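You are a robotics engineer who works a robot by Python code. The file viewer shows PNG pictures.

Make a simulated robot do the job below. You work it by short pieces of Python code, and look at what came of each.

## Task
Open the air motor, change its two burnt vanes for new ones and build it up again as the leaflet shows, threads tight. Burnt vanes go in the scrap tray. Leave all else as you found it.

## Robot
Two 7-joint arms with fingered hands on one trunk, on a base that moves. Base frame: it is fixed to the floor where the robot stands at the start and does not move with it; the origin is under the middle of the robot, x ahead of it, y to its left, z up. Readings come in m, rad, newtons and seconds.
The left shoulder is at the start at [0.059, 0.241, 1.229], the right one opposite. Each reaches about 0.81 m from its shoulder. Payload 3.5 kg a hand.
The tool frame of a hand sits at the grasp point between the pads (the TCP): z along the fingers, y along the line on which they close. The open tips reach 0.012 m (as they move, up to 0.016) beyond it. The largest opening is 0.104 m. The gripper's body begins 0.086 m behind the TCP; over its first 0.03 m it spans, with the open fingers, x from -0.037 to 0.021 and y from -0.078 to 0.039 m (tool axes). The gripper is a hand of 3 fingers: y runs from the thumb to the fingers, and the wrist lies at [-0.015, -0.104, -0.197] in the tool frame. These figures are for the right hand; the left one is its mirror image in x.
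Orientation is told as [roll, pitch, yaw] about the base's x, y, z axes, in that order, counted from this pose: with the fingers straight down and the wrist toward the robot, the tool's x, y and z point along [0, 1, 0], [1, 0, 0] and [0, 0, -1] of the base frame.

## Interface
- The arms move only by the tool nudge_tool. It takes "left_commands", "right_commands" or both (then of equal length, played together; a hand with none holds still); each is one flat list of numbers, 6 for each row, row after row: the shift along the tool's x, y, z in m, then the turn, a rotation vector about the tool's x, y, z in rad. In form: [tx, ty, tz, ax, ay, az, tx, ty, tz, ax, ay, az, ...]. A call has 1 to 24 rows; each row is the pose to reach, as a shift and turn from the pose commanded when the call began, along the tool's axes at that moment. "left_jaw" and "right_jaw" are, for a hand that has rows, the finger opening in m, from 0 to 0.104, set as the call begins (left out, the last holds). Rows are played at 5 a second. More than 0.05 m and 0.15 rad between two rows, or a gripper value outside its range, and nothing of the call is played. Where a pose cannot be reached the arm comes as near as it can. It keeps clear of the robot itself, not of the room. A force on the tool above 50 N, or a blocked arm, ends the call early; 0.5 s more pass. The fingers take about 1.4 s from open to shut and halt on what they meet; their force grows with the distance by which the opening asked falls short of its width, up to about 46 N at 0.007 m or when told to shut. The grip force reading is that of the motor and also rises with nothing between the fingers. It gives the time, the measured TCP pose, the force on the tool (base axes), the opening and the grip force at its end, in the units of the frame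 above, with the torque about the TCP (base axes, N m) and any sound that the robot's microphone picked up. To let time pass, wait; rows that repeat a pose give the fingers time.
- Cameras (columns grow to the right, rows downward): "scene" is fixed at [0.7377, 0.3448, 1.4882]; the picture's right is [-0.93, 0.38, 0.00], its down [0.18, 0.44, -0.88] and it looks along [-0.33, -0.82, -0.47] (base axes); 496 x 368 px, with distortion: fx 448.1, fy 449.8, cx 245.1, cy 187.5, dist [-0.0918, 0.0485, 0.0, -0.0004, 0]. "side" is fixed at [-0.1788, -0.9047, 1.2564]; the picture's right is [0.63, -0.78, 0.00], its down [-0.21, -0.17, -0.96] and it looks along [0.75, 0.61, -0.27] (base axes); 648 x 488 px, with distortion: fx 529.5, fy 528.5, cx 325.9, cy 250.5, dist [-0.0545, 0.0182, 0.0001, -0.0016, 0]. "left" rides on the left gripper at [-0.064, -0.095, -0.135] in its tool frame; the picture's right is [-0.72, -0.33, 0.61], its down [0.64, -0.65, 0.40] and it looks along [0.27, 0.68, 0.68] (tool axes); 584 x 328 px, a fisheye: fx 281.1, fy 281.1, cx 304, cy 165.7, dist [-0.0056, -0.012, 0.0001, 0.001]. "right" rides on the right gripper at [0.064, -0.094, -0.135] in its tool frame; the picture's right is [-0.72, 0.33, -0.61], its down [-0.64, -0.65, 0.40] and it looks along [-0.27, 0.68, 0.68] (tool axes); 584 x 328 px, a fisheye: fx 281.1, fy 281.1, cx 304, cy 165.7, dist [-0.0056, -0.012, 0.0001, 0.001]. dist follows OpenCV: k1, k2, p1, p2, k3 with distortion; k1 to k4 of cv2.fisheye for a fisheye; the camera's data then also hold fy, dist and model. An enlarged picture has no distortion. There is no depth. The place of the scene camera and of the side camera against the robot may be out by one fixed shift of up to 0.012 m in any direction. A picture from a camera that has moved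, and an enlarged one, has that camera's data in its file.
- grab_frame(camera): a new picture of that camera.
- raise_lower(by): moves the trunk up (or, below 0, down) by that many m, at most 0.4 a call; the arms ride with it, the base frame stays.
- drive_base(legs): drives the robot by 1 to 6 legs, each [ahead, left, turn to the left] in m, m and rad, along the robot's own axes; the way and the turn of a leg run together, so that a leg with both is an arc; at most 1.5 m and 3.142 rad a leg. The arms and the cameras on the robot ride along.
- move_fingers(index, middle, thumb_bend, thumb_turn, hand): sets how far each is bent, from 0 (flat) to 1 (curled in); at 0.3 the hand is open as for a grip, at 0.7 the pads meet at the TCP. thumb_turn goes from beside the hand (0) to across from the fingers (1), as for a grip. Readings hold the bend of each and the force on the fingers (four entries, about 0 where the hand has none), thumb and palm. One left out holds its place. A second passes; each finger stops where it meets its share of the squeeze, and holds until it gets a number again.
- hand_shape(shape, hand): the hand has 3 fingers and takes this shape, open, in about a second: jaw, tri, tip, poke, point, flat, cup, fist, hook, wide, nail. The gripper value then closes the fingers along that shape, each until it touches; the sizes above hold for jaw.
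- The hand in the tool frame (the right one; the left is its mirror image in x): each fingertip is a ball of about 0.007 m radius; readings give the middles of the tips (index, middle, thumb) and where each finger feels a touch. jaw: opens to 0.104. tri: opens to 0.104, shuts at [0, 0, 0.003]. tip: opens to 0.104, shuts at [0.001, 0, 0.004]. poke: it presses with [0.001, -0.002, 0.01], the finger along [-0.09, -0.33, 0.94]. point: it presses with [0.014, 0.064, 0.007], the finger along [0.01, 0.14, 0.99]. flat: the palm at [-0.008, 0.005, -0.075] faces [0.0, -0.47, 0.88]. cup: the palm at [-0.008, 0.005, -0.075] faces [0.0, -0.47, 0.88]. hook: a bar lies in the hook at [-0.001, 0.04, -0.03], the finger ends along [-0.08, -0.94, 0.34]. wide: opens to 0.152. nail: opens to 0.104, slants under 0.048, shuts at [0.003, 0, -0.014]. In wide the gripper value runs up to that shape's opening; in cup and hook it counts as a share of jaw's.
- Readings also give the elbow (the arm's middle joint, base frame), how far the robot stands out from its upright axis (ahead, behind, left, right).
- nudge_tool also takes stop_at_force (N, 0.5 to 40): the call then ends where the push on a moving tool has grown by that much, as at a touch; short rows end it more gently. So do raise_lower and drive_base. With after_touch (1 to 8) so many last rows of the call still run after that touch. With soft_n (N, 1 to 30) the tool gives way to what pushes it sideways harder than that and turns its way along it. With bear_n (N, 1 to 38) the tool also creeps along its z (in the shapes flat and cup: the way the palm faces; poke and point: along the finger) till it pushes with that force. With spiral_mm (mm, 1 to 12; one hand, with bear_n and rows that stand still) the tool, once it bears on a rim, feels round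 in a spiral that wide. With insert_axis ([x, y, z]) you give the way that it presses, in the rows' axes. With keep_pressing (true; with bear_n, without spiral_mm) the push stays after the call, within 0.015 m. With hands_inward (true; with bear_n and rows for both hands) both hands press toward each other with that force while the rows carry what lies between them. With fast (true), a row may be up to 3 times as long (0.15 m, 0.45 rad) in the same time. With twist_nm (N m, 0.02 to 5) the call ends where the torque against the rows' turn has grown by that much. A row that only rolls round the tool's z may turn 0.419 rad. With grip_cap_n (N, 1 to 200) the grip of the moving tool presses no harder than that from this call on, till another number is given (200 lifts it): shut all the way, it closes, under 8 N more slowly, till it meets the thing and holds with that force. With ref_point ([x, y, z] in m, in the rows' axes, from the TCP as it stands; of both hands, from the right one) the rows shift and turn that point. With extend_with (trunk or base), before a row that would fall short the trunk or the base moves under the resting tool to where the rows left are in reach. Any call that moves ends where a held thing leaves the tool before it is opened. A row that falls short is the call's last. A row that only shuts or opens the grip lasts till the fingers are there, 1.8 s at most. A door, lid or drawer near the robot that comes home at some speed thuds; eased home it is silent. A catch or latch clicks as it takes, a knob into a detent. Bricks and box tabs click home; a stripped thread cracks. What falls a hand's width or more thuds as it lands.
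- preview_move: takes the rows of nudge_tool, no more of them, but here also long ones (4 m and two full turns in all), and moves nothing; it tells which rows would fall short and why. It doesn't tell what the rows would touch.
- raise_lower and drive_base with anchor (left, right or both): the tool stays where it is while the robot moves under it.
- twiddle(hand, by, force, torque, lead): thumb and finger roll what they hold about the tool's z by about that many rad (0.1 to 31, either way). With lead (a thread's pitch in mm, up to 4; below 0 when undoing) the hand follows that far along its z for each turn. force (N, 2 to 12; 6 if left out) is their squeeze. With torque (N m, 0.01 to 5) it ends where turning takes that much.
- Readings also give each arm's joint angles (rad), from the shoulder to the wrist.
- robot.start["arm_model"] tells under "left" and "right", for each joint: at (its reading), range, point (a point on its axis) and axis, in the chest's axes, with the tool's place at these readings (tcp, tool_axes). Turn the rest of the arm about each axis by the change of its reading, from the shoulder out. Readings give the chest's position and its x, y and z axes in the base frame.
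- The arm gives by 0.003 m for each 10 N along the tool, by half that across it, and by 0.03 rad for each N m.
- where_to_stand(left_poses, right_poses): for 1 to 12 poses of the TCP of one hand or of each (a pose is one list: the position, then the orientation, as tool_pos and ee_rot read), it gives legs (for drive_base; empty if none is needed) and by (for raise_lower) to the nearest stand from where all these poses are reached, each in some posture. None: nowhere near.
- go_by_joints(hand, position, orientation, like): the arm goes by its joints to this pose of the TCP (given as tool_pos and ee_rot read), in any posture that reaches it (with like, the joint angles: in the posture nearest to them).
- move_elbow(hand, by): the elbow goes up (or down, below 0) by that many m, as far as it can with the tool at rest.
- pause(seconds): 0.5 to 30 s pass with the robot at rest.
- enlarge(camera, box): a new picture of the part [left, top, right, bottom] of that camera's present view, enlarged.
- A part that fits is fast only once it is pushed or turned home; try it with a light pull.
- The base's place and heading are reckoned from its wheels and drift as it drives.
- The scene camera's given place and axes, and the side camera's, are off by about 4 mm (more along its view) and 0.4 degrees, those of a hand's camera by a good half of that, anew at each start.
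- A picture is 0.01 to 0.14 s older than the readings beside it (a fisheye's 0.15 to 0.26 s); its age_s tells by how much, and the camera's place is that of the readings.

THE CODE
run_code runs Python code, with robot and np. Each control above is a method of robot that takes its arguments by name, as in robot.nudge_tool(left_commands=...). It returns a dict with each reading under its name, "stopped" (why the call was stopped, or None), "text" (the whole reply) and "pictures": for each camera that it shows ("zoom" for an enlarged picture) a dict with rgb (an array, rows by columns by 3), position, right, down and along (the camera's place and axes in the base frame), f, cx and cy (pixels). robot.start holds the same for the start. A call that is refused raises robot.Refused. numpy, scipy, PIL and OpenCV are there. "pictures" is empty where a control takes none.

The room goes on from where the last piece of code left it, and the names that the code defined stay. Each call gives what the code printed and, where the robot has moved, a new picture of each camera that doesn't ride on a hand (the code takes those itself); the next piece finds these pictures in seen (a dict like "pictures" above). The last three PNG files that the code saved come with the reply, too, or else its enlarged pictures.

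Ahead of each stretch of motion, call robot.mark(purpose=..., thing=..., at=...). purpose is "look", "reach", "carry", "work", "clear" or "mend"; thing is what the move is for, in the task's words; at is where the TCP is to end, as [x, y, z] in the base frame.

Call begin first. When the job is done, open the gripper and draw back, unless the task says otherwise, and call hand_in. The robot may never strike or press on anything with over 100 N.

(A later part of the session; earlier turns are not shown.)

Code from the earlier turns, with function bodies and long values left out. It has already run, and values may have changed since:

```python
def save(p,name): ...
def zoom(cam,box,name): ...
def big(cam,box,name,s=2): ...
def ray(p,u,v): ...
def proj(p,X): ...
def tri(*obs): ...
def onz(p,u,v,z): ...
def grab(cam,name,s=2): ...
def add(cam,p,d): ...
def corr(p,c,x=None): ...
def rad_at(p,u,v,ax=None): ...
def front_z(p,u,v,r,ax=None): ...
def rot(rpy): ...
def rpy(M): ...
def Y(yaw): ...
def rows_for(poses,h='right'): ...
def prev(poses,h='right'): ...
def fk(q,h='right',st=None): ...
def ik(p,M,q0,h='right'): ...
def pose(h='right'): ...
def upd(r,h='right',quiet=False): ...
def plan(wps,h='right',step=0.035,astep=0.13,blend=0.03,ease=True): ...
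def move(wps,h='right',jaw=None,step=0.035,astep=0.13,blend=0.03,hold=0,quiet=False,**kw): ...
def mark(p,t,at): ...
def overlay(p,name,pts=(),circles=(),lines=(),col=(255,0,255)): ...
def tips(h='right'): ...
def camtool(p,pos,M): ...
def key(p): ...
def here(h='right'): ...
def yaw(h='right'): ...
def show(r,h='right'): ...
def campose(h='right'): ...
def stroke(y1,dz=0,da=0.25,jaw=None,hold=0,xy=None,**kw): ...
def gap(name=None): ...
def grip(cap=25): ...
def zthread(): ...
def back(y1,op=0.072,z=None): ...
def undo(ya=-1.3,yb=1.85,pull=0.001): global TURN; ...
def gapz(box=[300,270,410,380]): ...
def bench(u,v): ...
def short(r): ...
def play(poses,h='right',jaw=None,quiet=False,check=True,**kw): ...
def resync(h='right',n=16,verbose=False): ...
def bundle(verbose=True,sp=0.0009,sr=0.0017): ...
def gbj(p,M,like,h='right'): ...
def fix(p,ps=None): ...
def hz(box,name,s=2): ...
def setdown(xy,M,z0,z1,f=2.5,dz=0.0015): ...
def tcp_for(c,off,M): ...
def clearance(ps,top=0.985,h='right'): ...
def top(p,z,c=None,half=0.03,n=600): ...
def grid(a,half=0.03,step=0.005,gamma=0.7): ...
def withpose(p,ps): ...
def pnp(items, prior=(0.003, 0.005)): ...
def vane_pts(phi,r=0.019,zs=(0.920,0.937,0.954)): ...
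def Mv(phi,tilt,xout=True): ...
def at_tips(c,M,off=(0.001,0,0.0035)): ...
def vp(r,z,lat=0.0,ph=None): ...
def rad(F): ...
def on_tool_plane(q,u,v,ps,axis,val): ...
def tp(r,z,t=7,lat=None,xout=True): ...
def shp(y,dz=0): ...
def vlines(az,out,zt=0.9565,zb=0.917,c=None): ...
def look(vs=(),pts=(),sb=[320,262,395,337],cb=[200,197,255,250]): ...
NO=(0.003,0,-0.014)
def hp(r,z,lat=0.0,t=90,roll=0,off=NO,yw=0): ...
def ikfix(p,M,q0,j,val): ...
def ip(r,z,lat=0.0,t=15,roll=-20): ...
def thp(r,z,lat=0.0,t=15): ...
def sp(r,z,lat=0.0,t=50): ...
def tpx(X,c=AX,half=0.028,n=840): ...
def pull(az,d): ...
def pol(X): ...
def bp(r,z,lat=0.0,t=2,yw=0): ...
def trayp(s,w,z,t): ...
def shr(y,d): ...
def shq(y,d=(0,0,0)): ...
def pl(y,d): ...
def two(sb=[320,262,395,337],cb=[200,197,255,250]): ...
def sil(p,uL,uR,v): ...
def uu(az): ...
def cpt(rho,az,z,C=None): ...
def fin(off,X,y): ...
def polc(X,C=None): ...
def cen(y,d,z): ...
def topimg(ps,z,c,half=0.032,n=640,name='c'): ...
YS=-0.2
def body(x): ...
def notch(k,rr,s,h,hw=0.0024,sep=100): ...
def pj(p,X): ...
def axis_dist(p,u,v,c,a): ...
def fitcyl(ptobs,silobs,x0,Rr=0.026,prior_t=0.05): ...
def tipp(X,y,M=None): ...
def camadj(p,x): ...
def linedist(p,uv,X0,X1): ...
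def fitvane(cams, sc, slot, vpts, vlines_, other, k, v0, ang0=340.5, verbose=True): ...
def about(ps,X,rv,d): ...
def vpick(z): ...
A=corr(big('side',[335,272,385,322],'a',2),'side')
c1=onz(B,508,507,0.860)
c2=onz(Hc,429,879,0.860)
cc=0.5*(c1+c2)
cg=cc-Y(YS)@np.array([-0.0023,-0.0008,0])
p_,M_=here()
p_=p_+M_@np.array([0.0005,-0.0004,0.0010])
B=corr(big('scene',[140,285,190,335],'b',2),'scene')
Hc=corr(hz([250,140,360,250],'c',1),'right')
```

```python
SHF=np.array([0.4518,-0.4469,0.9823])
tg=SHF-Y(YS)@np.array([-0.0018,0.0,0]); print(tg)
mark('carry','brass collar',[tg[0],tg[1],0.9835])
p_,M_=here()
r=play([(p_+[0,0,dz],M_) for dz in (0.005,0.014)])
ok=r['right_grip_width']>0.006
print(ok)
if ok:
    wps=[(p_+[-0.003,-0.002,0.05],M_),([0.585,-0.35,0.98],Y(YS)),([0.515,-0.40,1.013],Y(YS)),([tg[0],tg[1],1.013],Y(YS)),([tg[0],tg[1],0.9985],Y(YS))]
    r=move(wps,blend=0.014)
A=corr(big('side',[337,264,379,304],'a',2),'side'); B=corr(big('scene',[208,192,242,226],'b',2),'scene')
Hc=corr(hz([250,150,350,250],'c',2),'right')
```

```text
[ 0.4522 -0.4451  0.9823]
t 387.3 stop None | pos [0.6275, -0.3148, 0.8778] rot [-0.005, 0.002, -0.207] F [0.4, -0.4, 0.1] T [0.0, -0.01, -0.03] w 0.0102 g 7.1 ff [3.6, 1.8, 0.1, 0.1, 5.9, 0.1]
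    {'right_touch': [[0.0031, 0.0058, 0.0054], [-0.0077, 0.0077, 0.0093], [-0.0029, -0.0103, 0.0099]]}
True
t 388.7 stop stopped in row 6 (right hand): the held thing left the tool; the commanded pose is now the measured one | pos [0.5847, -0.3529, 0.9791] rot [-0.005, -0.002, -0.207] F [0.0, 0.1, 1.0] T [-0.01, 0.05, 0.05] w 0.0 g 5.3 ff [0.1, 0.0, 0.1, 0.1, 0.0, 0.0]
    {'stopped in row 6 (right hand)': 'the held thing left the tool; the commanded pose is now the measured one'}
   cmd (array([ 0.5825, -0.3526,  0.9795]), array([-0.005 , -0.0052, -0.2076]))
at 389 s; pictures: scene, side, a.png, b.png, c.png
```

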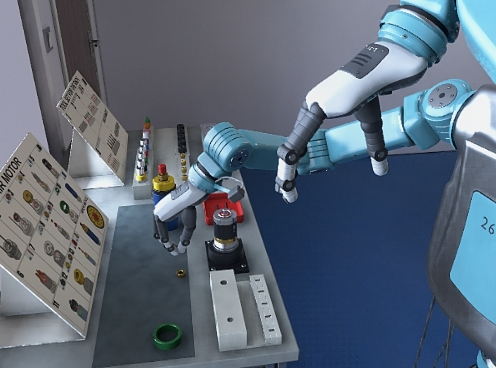

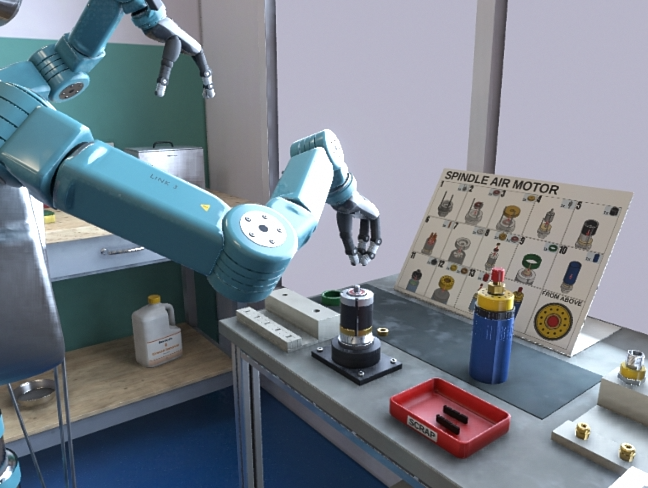

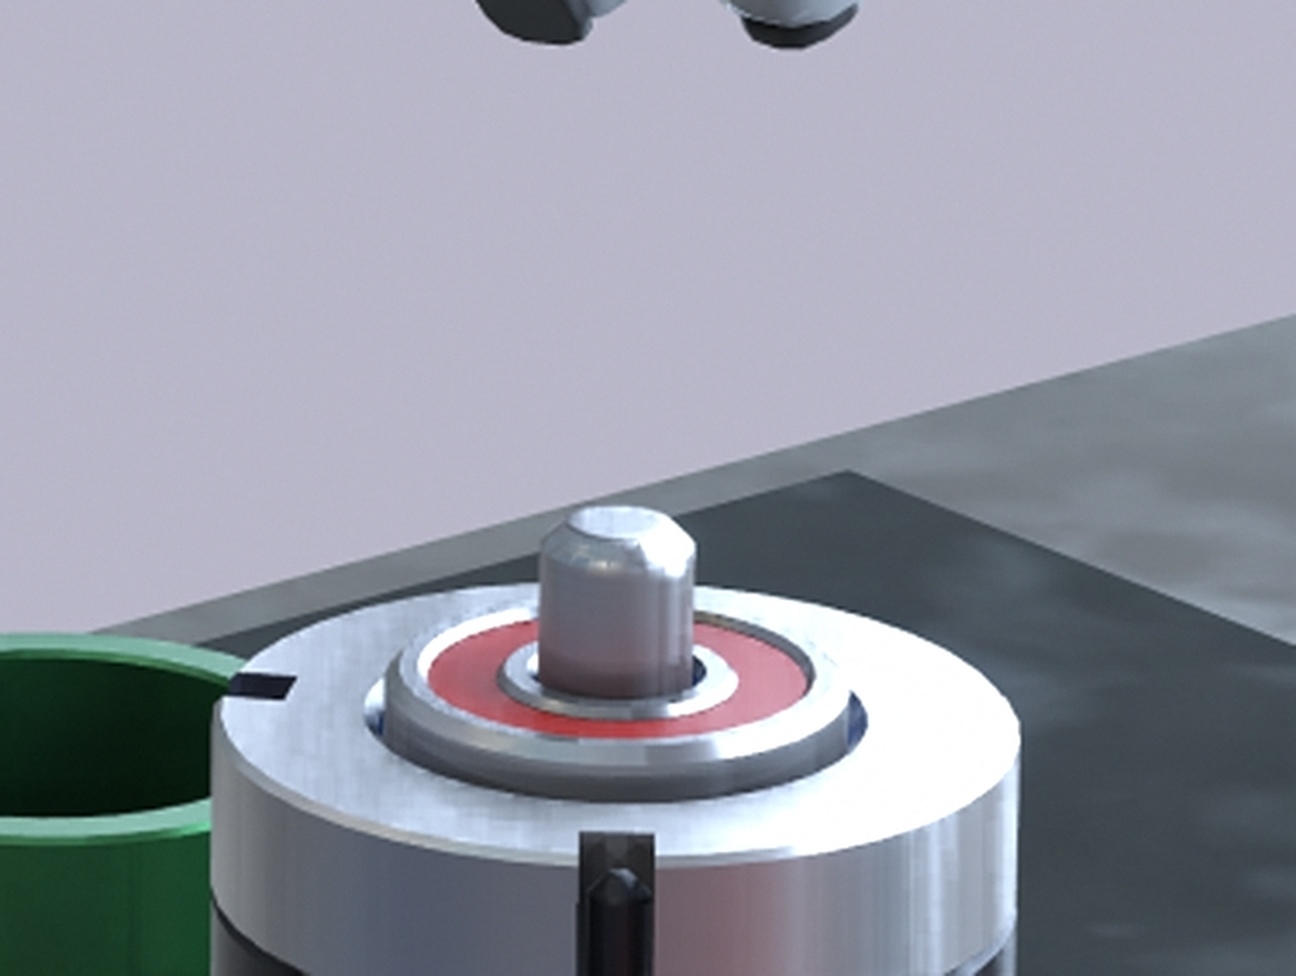

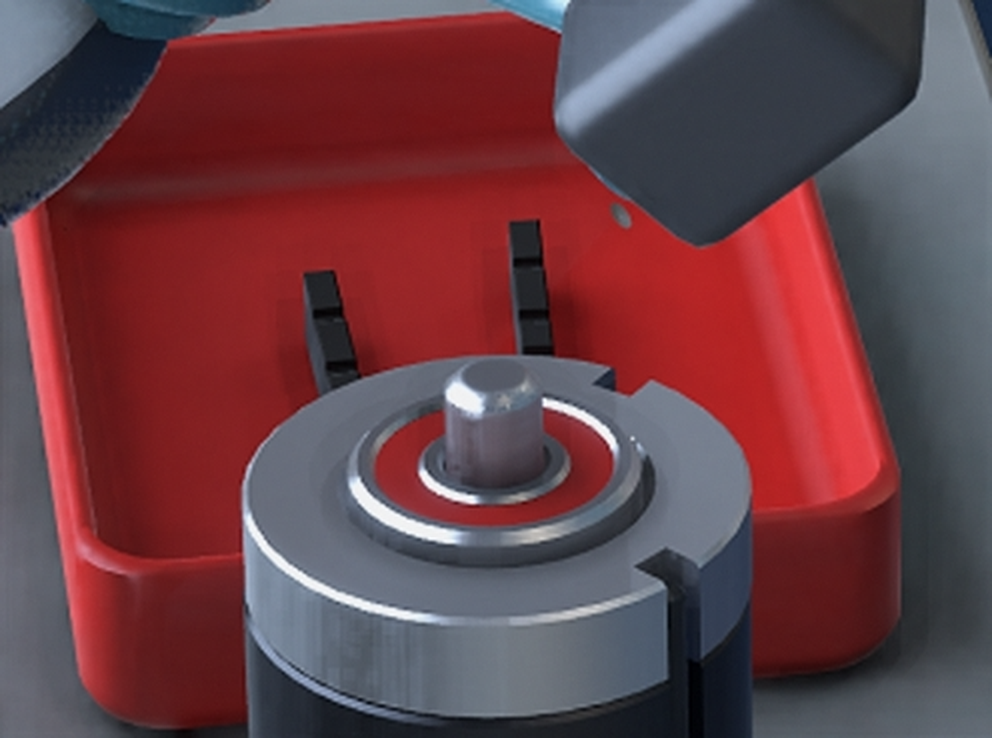

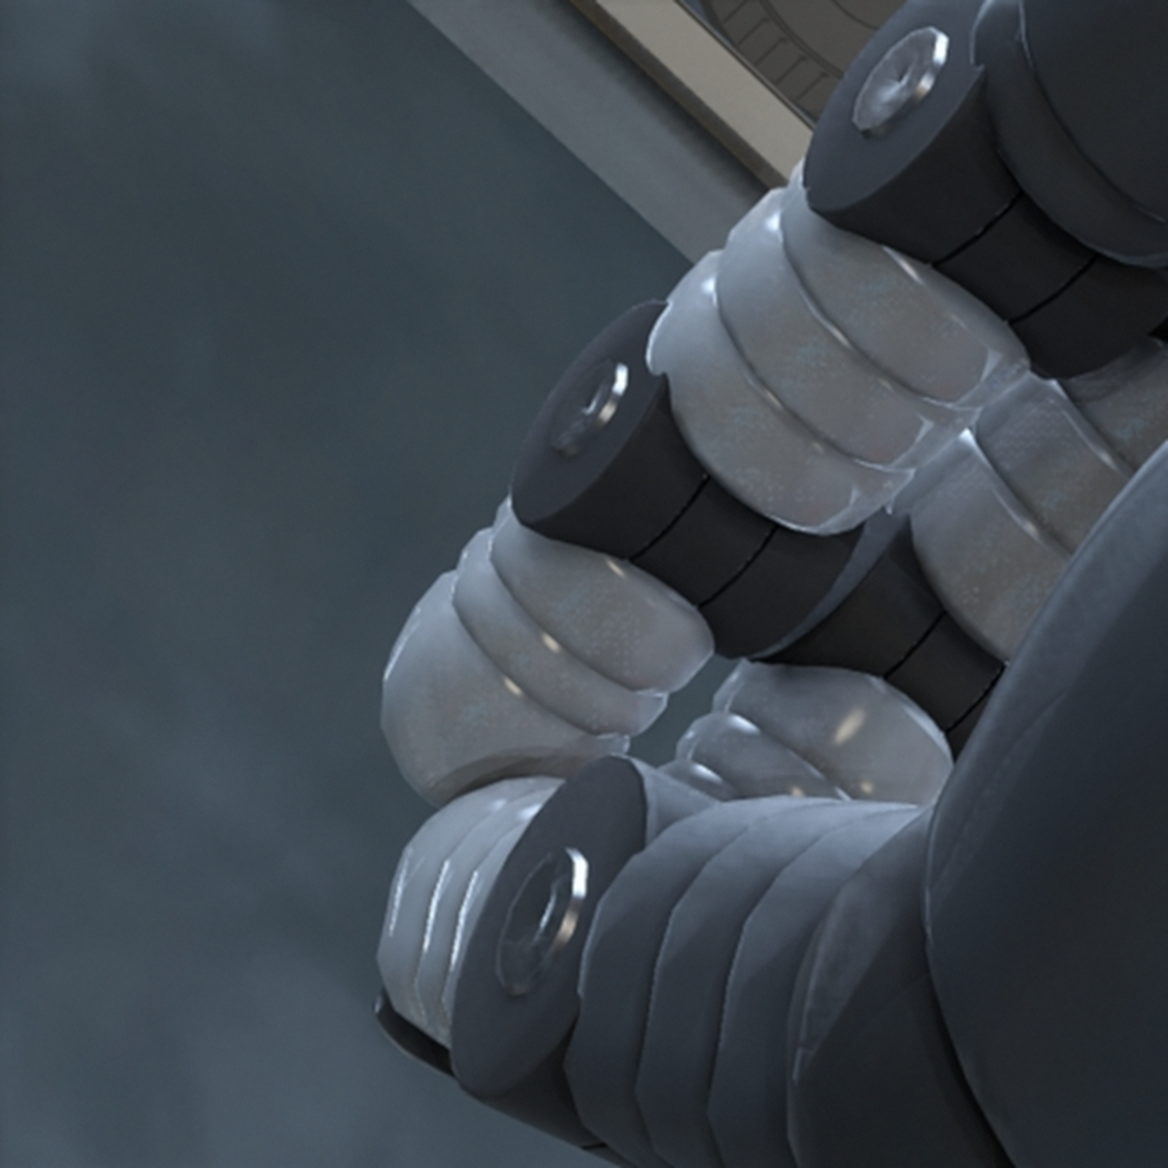

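```python
print(r['text'][-600:])
A=corr(big('side',[366,316,402,346],'a',2),'side'); B=corr(big('scene',[166,260,198,286],'b',2),'scene')
Hg=grab('right','c',2)
```

```text
0045], [-0.0102, 0.0059, 0.0036], [0.0006, -0.0062, 0.0026]]
right_joint angles: [0.888, 0.798, -0.541, 1.672, 0.644, -1.45, 0.632]
right_elbow: [0.2319, -0.4446, 1.0847]
right joints allow a turn about the tool's z of: [1.047, -1.745]
trunk travel left (down, up): [-0.32, 0.434]
robot x, y, heading: [-0.0016, -0.0006, 0.003]
stands out: [0.629, 0.24, 0.312, 0.522]
chest position: [0.0424, 0.0001, 1.2247]
chest axes: [[0.9935, 0.0, -0.1135], [-0.0001, 1.0, -0.0009], [0.1135, 0.0009, 0.9935]]
stopped in row 6 (right hand): the held thing left the tool; the commanded pose is now the measured one
at 389 s; pictures: a.png, b.png, c.png
```

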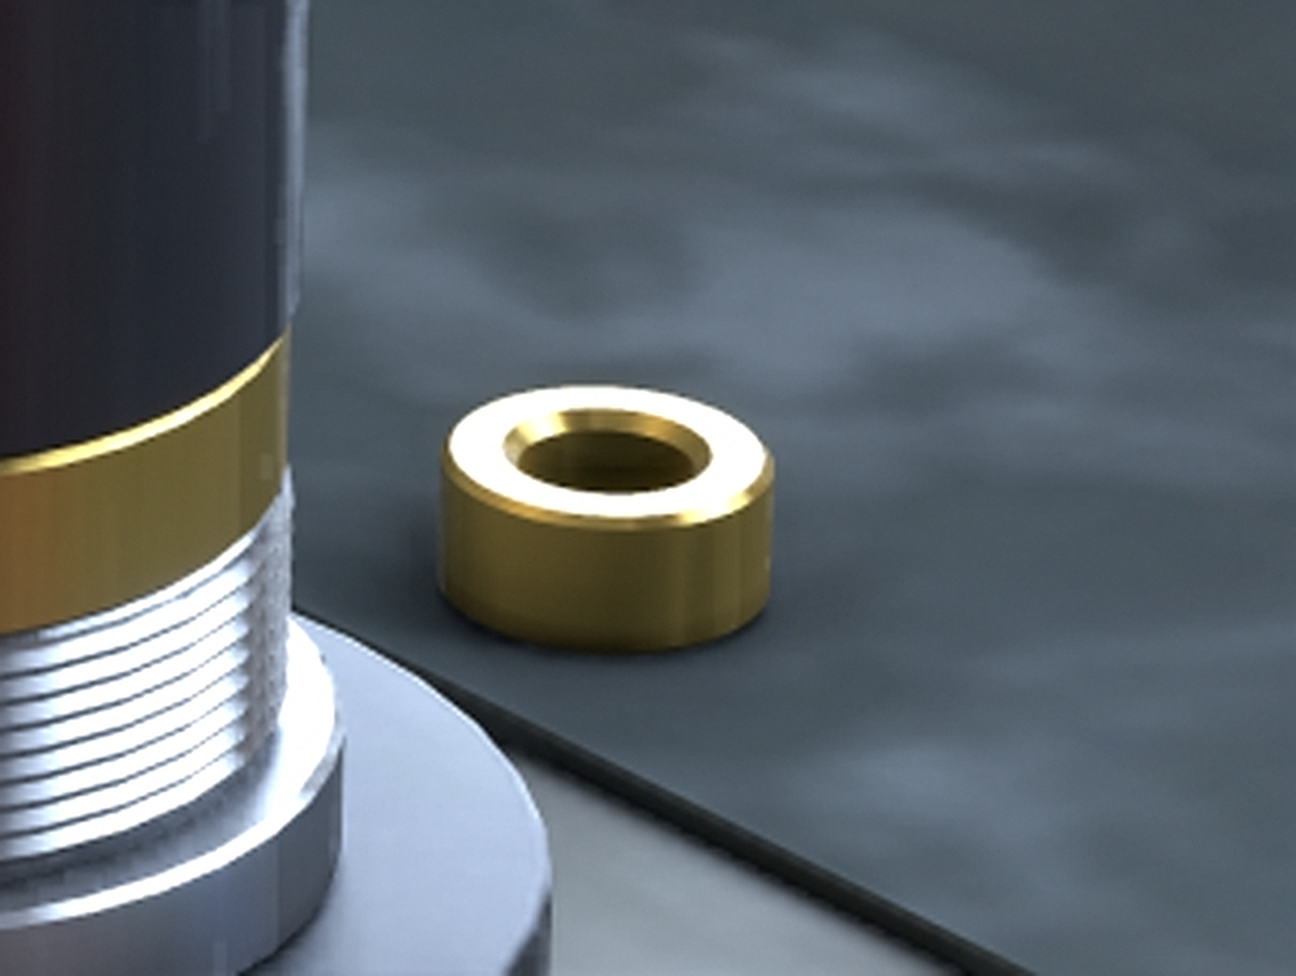

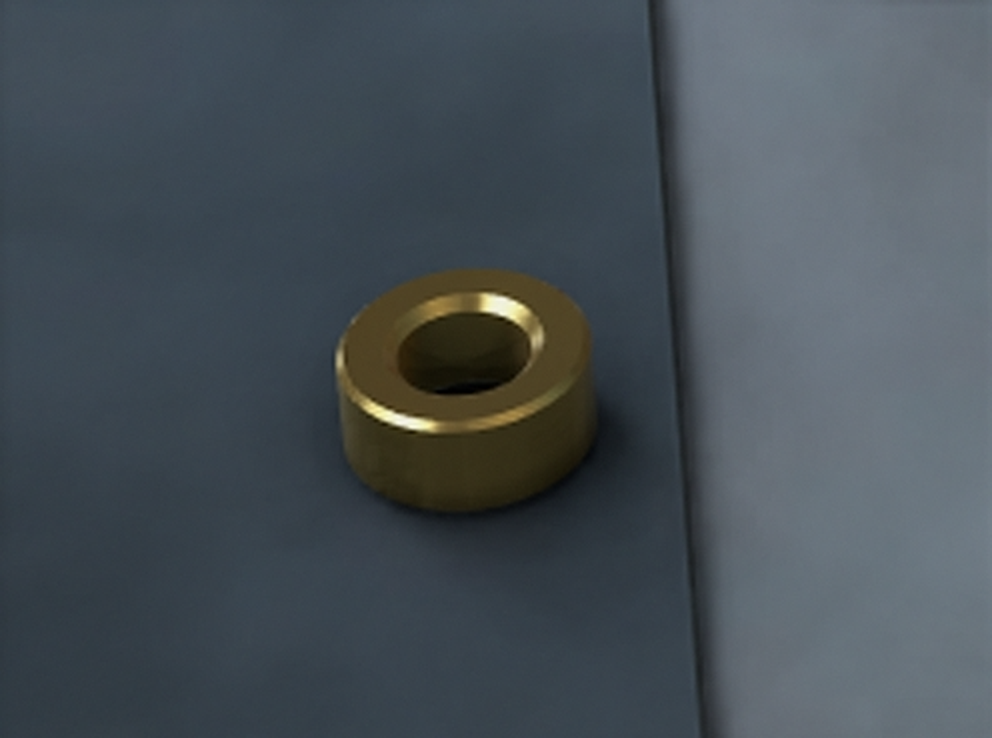

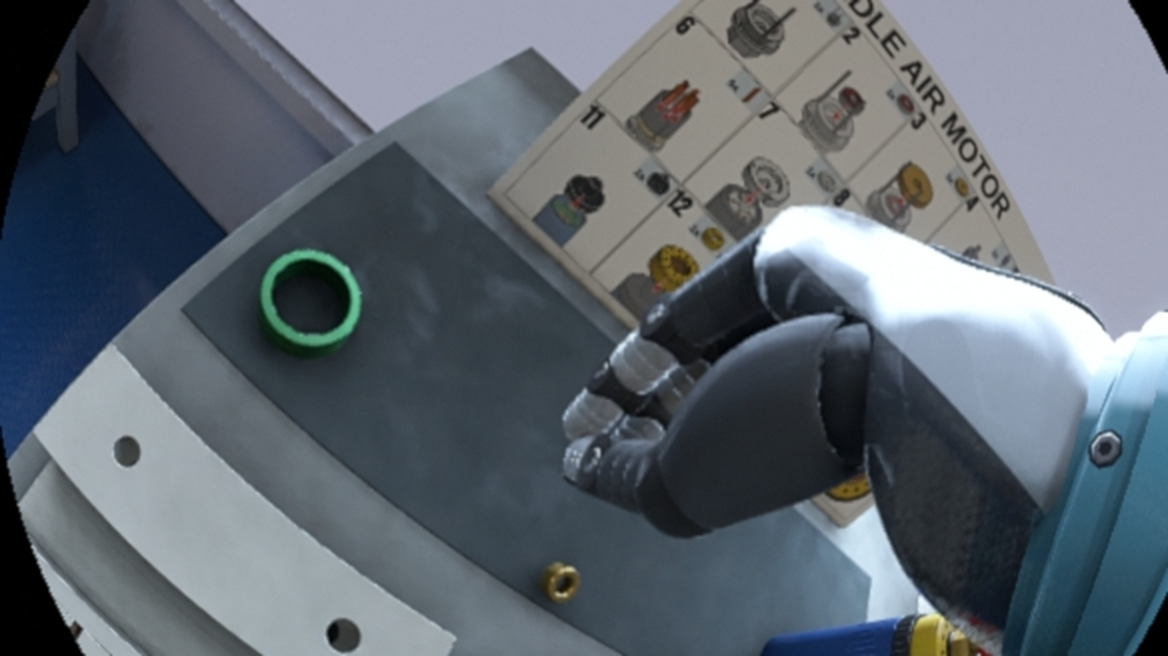

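```python
CL,e=tri((A,608,451),(B,466,343)); print(CL,e)
print('mat edge',onz(B,650,0,0.851),onz(B,700,738,0.851),onz(A,500,715,0.851))
e0=onz(B,650,0,0.851); e1=onz(B,700,738,0.851); d=(e1-e0)/np.linalg.norm(e1-e0); print('dist to edge',np.cross(d,CL-e0)[2])
print('NO',NO)
for y in (-1.8,-1.5,-1.3,-1.1,-0.9,-0.6,1.339,1.6):
    ps=plan([([CL[0],CL[1],0.93],Y(y)),([CL[0],CL[1],0.85],Y(y))],step=0.05,astep=0.15)
    try:
        t=prev(ps)['text']
    except Exception as ex: t=str(ex)
    M=Y(y); cam=np.array([CL[0],CL[1],0.85])+M@np.array([0.064,-0.094,-0.135]); wr=np.array([CL[0],CL[1],0.85])+M@np.array([-0.015,-0.104,-0.197])
    print(y,len(ps),t[:230].replace('\n',' | '),'\n    cam',cam.round(3),'wrist',wr.round(3),clearance(ps))
```

```text
[ 0.5672 -0.4237  0.8599] [0.0003, 0.0003]
mat edge [ 0.5388 -0.4716  0.851 ] [ 0.5606 -0.3814  0.851 ] [ 0.5487 -0.4288  0.851 ]
dist to edge -0.016330729907766035
NO (0.003, 0, -0.014)
-1.8 14 every row is in reach | right fingertips at the last pose, as now bent (base frame): [[0.572, -0.432, 0.846], [0.555, -0.427, 0.846], [0.569, -0.418, 0.847]] 
    cam [ 0.651 -0.347  0.985] wrist [ 0.576 -0.319  1.047] [0.061  0.1678 0.079 ]
-1.5 12 every row is in reach | right fingertips at the last pose, as now bent (base frame): [[0.574, -0.43, 0.846], [0.557, -0.43, 0.846], [0.567, -0.417, 0.847]] 
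    cam [ 0.624 -0.325  0.985] wrist [ 0.545 -0.321  1.047] [0.0495 0.1561 0.0644]
-1.3 10 every row is in reach | right fingertips at the last pose, as now bent (base frame): [[0.575, -0.428, 0.846], [0.558, -0.432, 0.846], [0.566, -0.418, 0.847]] 
    cam [ 0.604 -0.316  0.985] wrist [ 0.525 -0.327  1.047] [0.0426 0.1456 0.0534]
-1.1 9 every row is in reach | right fingertips at the last pose, as now bent (base frame): [[0.576, -0.427, 0.846], [0.56, -0.434, 0.846], [0.565, -0.418, 0.847]] 
    cam [ 0.582 -0.311  0.985] wrist [ 0.507 -0.338  1.047] [0.0365 0.1331 0.0418]
-0.9 8 every row is in reach | right fingertips at the last pose, as now bent (base frame): [[0.576, -0.425, 0.846], [0.562, -0.435, 0.846], [0.564, -0.419, 0.847]] 
    cam [ 0.559 -0.31   0.985] wrist [ 0.491 -0.352  1.047] [0.0302 0.1187 0.0299]
-0.6 6 every row is in reach | right fingertips at the last pose, as now bent (base frame): [[0.576, -0.422, 0.846], [0.566, -0.436, 0.846], [0.562, -0.42, 0.847]] 
    cam [ 0.526 -0.318  0.985] wrist [ 0.473 -0.377  1.047] [0.0202 0.094  0.0123]
1.339 13 right hand would fall short: row 12, 13 (row 12: the arm is stretched; short by 0.046 m and 0.017 rad; the last pose is in reach with the trunk moved by -0.15 m; with extend_with the robot looks for a place from which the rows are 
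    cam [ 0.483 -0.5    0.985] wrist [ 0.558 -0.528  1.047] [0.0398 0.0067 0.0422]
1.6 15 right hand would fall short: row 12, 13, 14, 15 (row 12: the arm is stretched; short by 0.005 m and 0.105 rad; the last pose is in reach with the trunk moved by -0.2 m; with extend_with the robot looks for a place from which the r 
    cam [ 0.506 -0.519  0.985] wrist [ 0.585 -0.527  1.047] [0.0452 0.0351 0.0572]
at 389 s; pictures: scene, side
```

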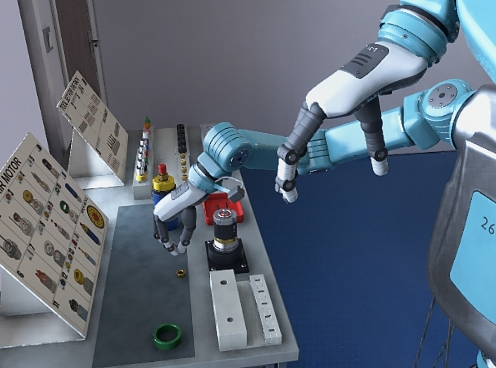

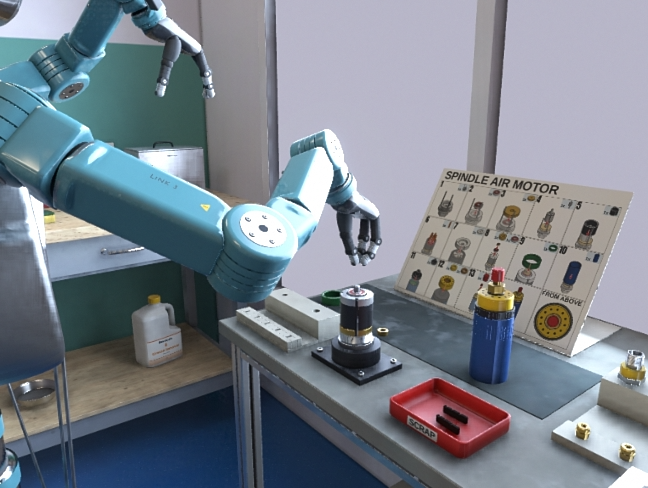

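```python
YN=-1.5
def nailp(z,dx=0.0,dy=0.0):
    M=Y(YN); return (np.array([CL[0],CL[1],z])-M@np.array([0.003+dx,dy,0]),M)
mark('mend','brass collar',list(nailp(0.848)[0]))
r=upd(robot.hand_shape(shape='nail',hand='right'))
wps=[([0.578,-0.385,0.955],Y(-0.8)),nailp(0.91),nailp(0.878)]
r=move(wps,jaw=0.031,grip_cap_n=5,blend=0.015)
print(((tips()-pose()[0])@pose()[1]*1000).round(1),tips(),r['right_elbow'])
A=corr(big('side',[352,285,414,346],'a',2),'side'); B=corr(big('scene',[156,236,206,286],'b',2),'scene')
Hc=corr(hz([250,130,370,250],'c',2),'right')
```

```text
t 389.6 stop None | pos [0.5828, -0.3515, 0.9803] rot [-0.005, -0.004, -0.207] F [0.7, -0.5, 0.2] T [-0.03, -0.01, 0.02] w 0.0956 g 0.0 ff [0.0, 0.0, 0.0, 0.1, 0.0, 0.1]
t 392.6 stop None | pos [0.5656, -0.4214, 0.8784] rot [-0.002, 0.0, -1.498] F [0.0, 0.4, 0.3] T [0.05, -0.02, -0.04] w 0.0322 g 0.1 ff [0.0, 0.0, 0.1, 0.0, 0.1, 0.0]
[[  1.   22.7 -14.5]
 [ -8.9  -3.7 -47.1]
 [  0.8 -24.  -15.3]] [[ 0.5683 -0.444   0.8929]
 [ 0.5565 -0.4184  0.9255]
 [ 0.5647 -0.3974  0.8937]] [0.2684, -0.3744, 1.0451]
at 393 s; pictures: scene, side, a.png, b.png, c.png
```

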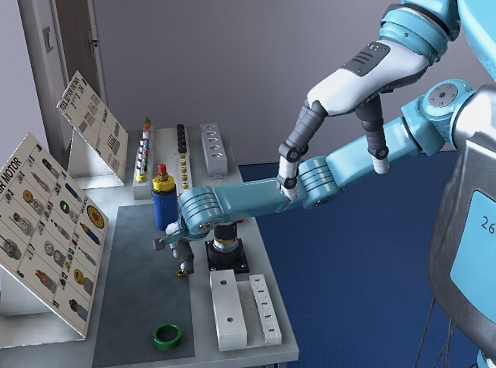

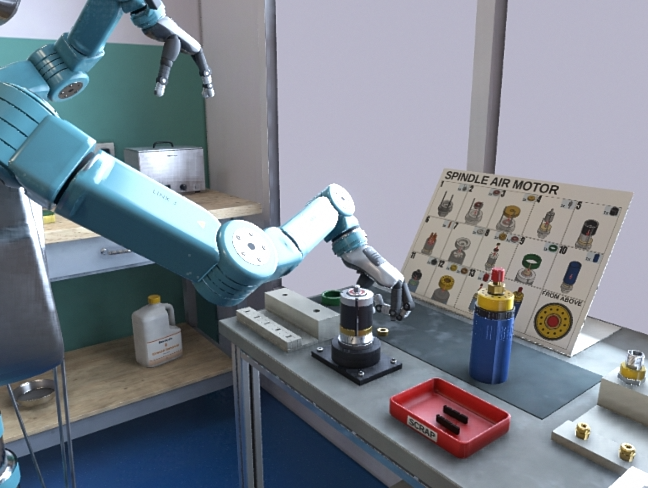

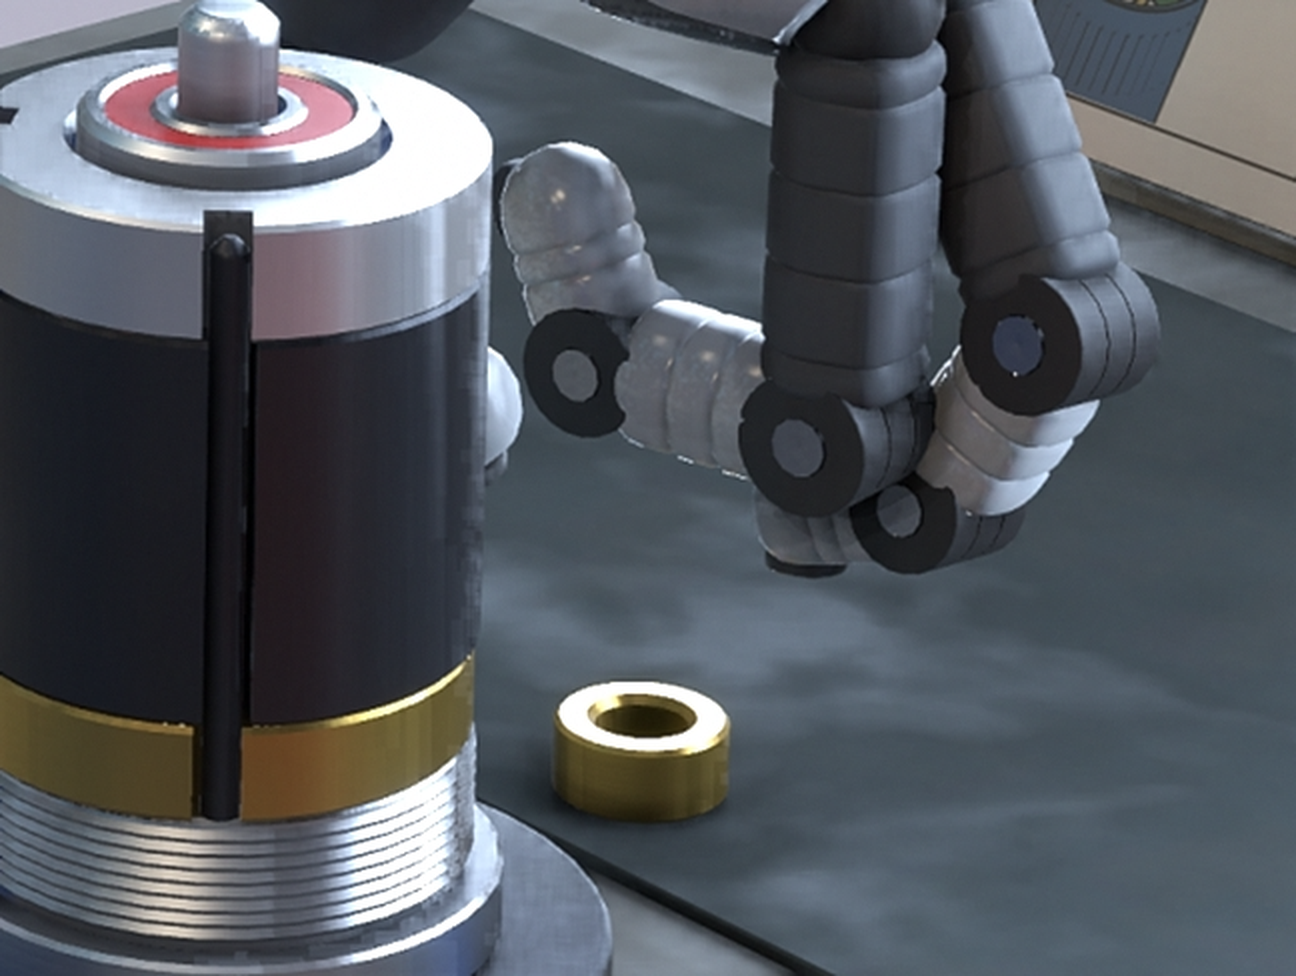

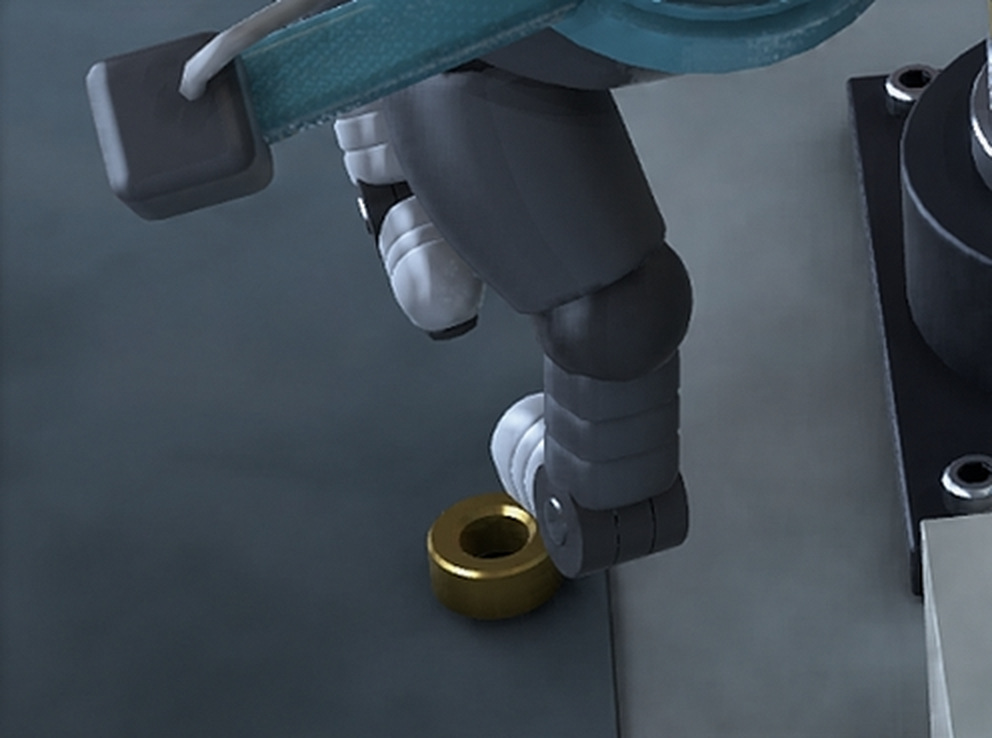

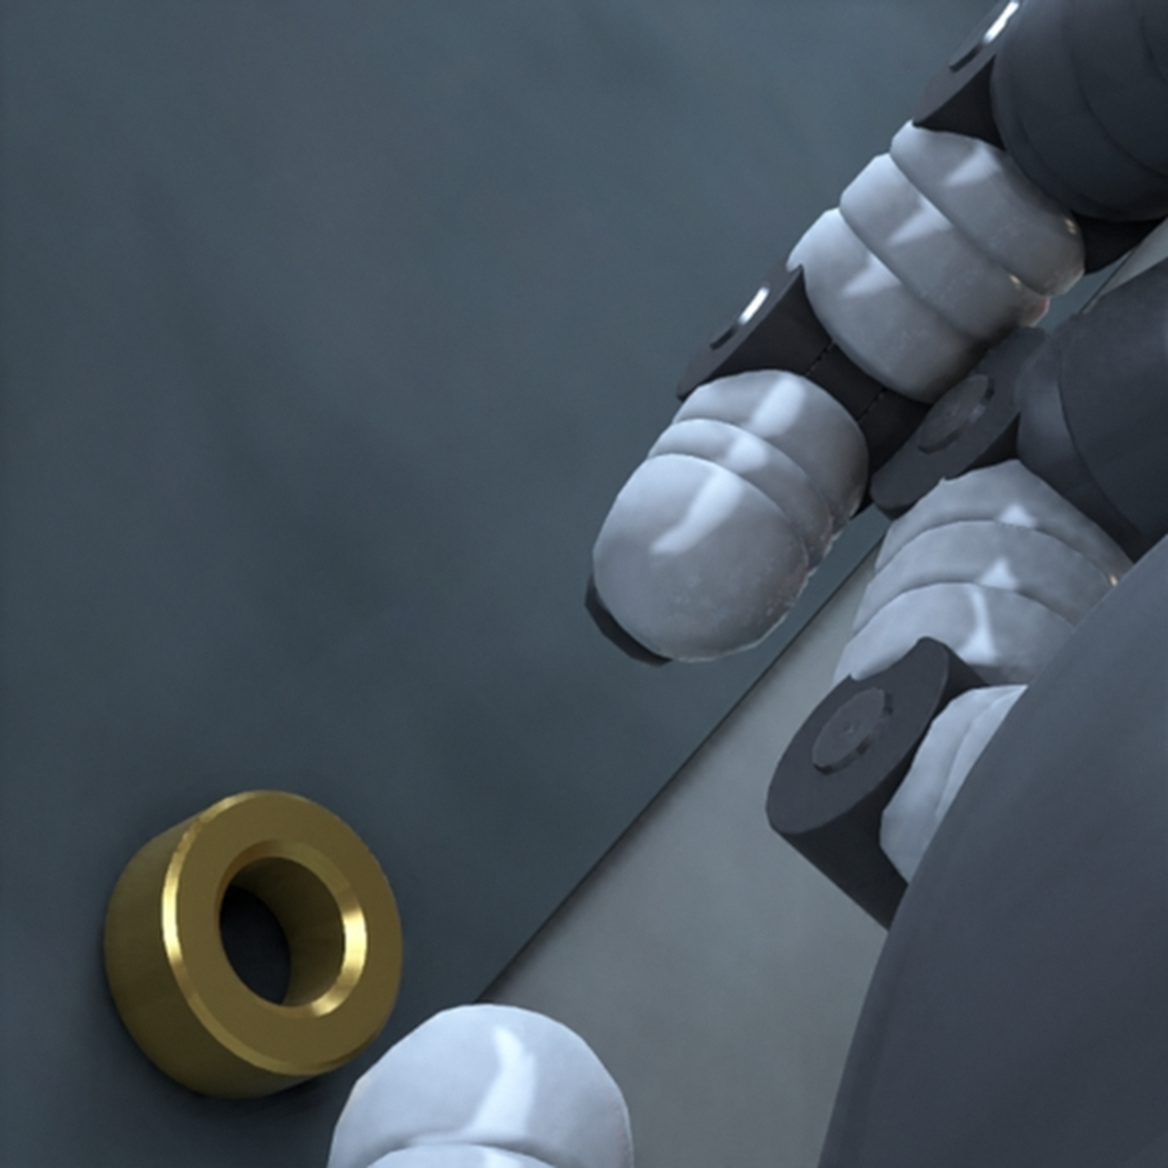

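```python
p_,M_=here()
Xi,e=tri((B,438,287),(Hc,700,560)); print('index',Xi,e,((Xi-p_)@M_*1000).round(1))
Xi2,e=tri((B,438,287),(A,805,522)); print('index fixed cams',Xi2,e,((Xi2-p_)@M_*1000).round(1))
for nm,uv,zz in (('collar',(290,929),p_[2]-0.860),('collar-1.5',(290,929),p_[2]-0.8615),('index',(700,560),-0.0145),('thumb',(480,1135),-0.0153)):
    X=onz(Hc,uv[0],uv[1],p_[2]-zz); print(nm,((X-p_)@M_*1000).round(1))
print('collar fixed cams',((CL-p_)@M_*1000).round(1))
Xt,e=tri((B,545,448),(A,465,405)); print('thumb fixed',Xt,e,((Xt-p_)@M_*1000).round(1))
```

```text
index [ 0.5657 -0.4521  0.8867] [0.0014, 0.0014] [-0.5 28.2 -8.7]
index fixed cams [ 0.5674 -0.445   0.89  ] [0.0007, 0.0007] [  1.7  21.3 -12. ]
collar [ 2.9  2.2 18. ]
collar-1.5 [ 3.6  1.2 16.5]
index [  1.1  24.1 -14.5]
thumb [  1.1 -21.3 -15.3]
collar fixed cams [ 3.  -0.  18.1]
thumb fixed [ 0.5643 -0.3998  0.8925] [0.0007, 0.0007] [  1.8 -24.  -14.5]
at 393 s; pictures: none, as the robot has not moved
```

```python
p_=p_+M_@np.array([0.0009,0.0004,0])
r=play([([p_[0],p_[1],z],M_) for z in (0.864,0.854)])
r=play([([p_[0],p_[1],z],M_) for z in (0.851,0.848,0.846,0.8445,0.843,0.8415)],stop_at_force=3)
print(((tips()-pose()[0])@pose()[1]*1000).round(1),r['right_elbow'])
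A=corr(big('side',[362,305,410,346],'a',2),'side'); B=corr(big('scene',[160,250,200,290],'b',2),'scene')
Hc=corr(hz([270,150,370,250],'c',2),'right')
```

```text
t 393.5 stop None | pos [0.5641, -0.4227, 0.8536] rot [-0.001, -0.001, -1.498] F [0.2, -0.3, 0.6] T [-0.01, 0.02, 0.0] w 0.0322 g 0.1 ff [0.0, 0.0, 0.1, 0.0, 0.0, 0.0]
t 395.3 stop stopped in row 6 (right hand): the force on the tool changed by as much as was asked; the commanded pose now lies on the row's line, as far along as the tool got | pos [0.5658, -0.424, 0.8451] rot [-0.001, -0.001, -1.498] F [-1.0, -0.4, 1.8] T [-0.01, -0.01, -0.02] w 0.0316 g 0.0 ff [1.9, 0.0, 0.1, 0.1, 0.1, 0.0]
    {'right_touch': [[0.0061, 0.019, -0.0073], None, None], 'stopped in row 6 (right hand)': "the force on the tool changed by as much as was asked; the commanded pose now lies on the row's line, as far along as the tool got"}
   cmd (array([ 0.5651, -0.4239,  0.8443]), array([ 0.0001, -0.001 , -1.4972]))
[[  2.8  22.  -14.2]
 [ -8.9  -3.7 -47.1]
 [  0.8 -24.  -15.3]] [0.2661, -0.3641, 1.0426]
at 395 s; pictures: scene, side, a.png, b.png, c.png
```

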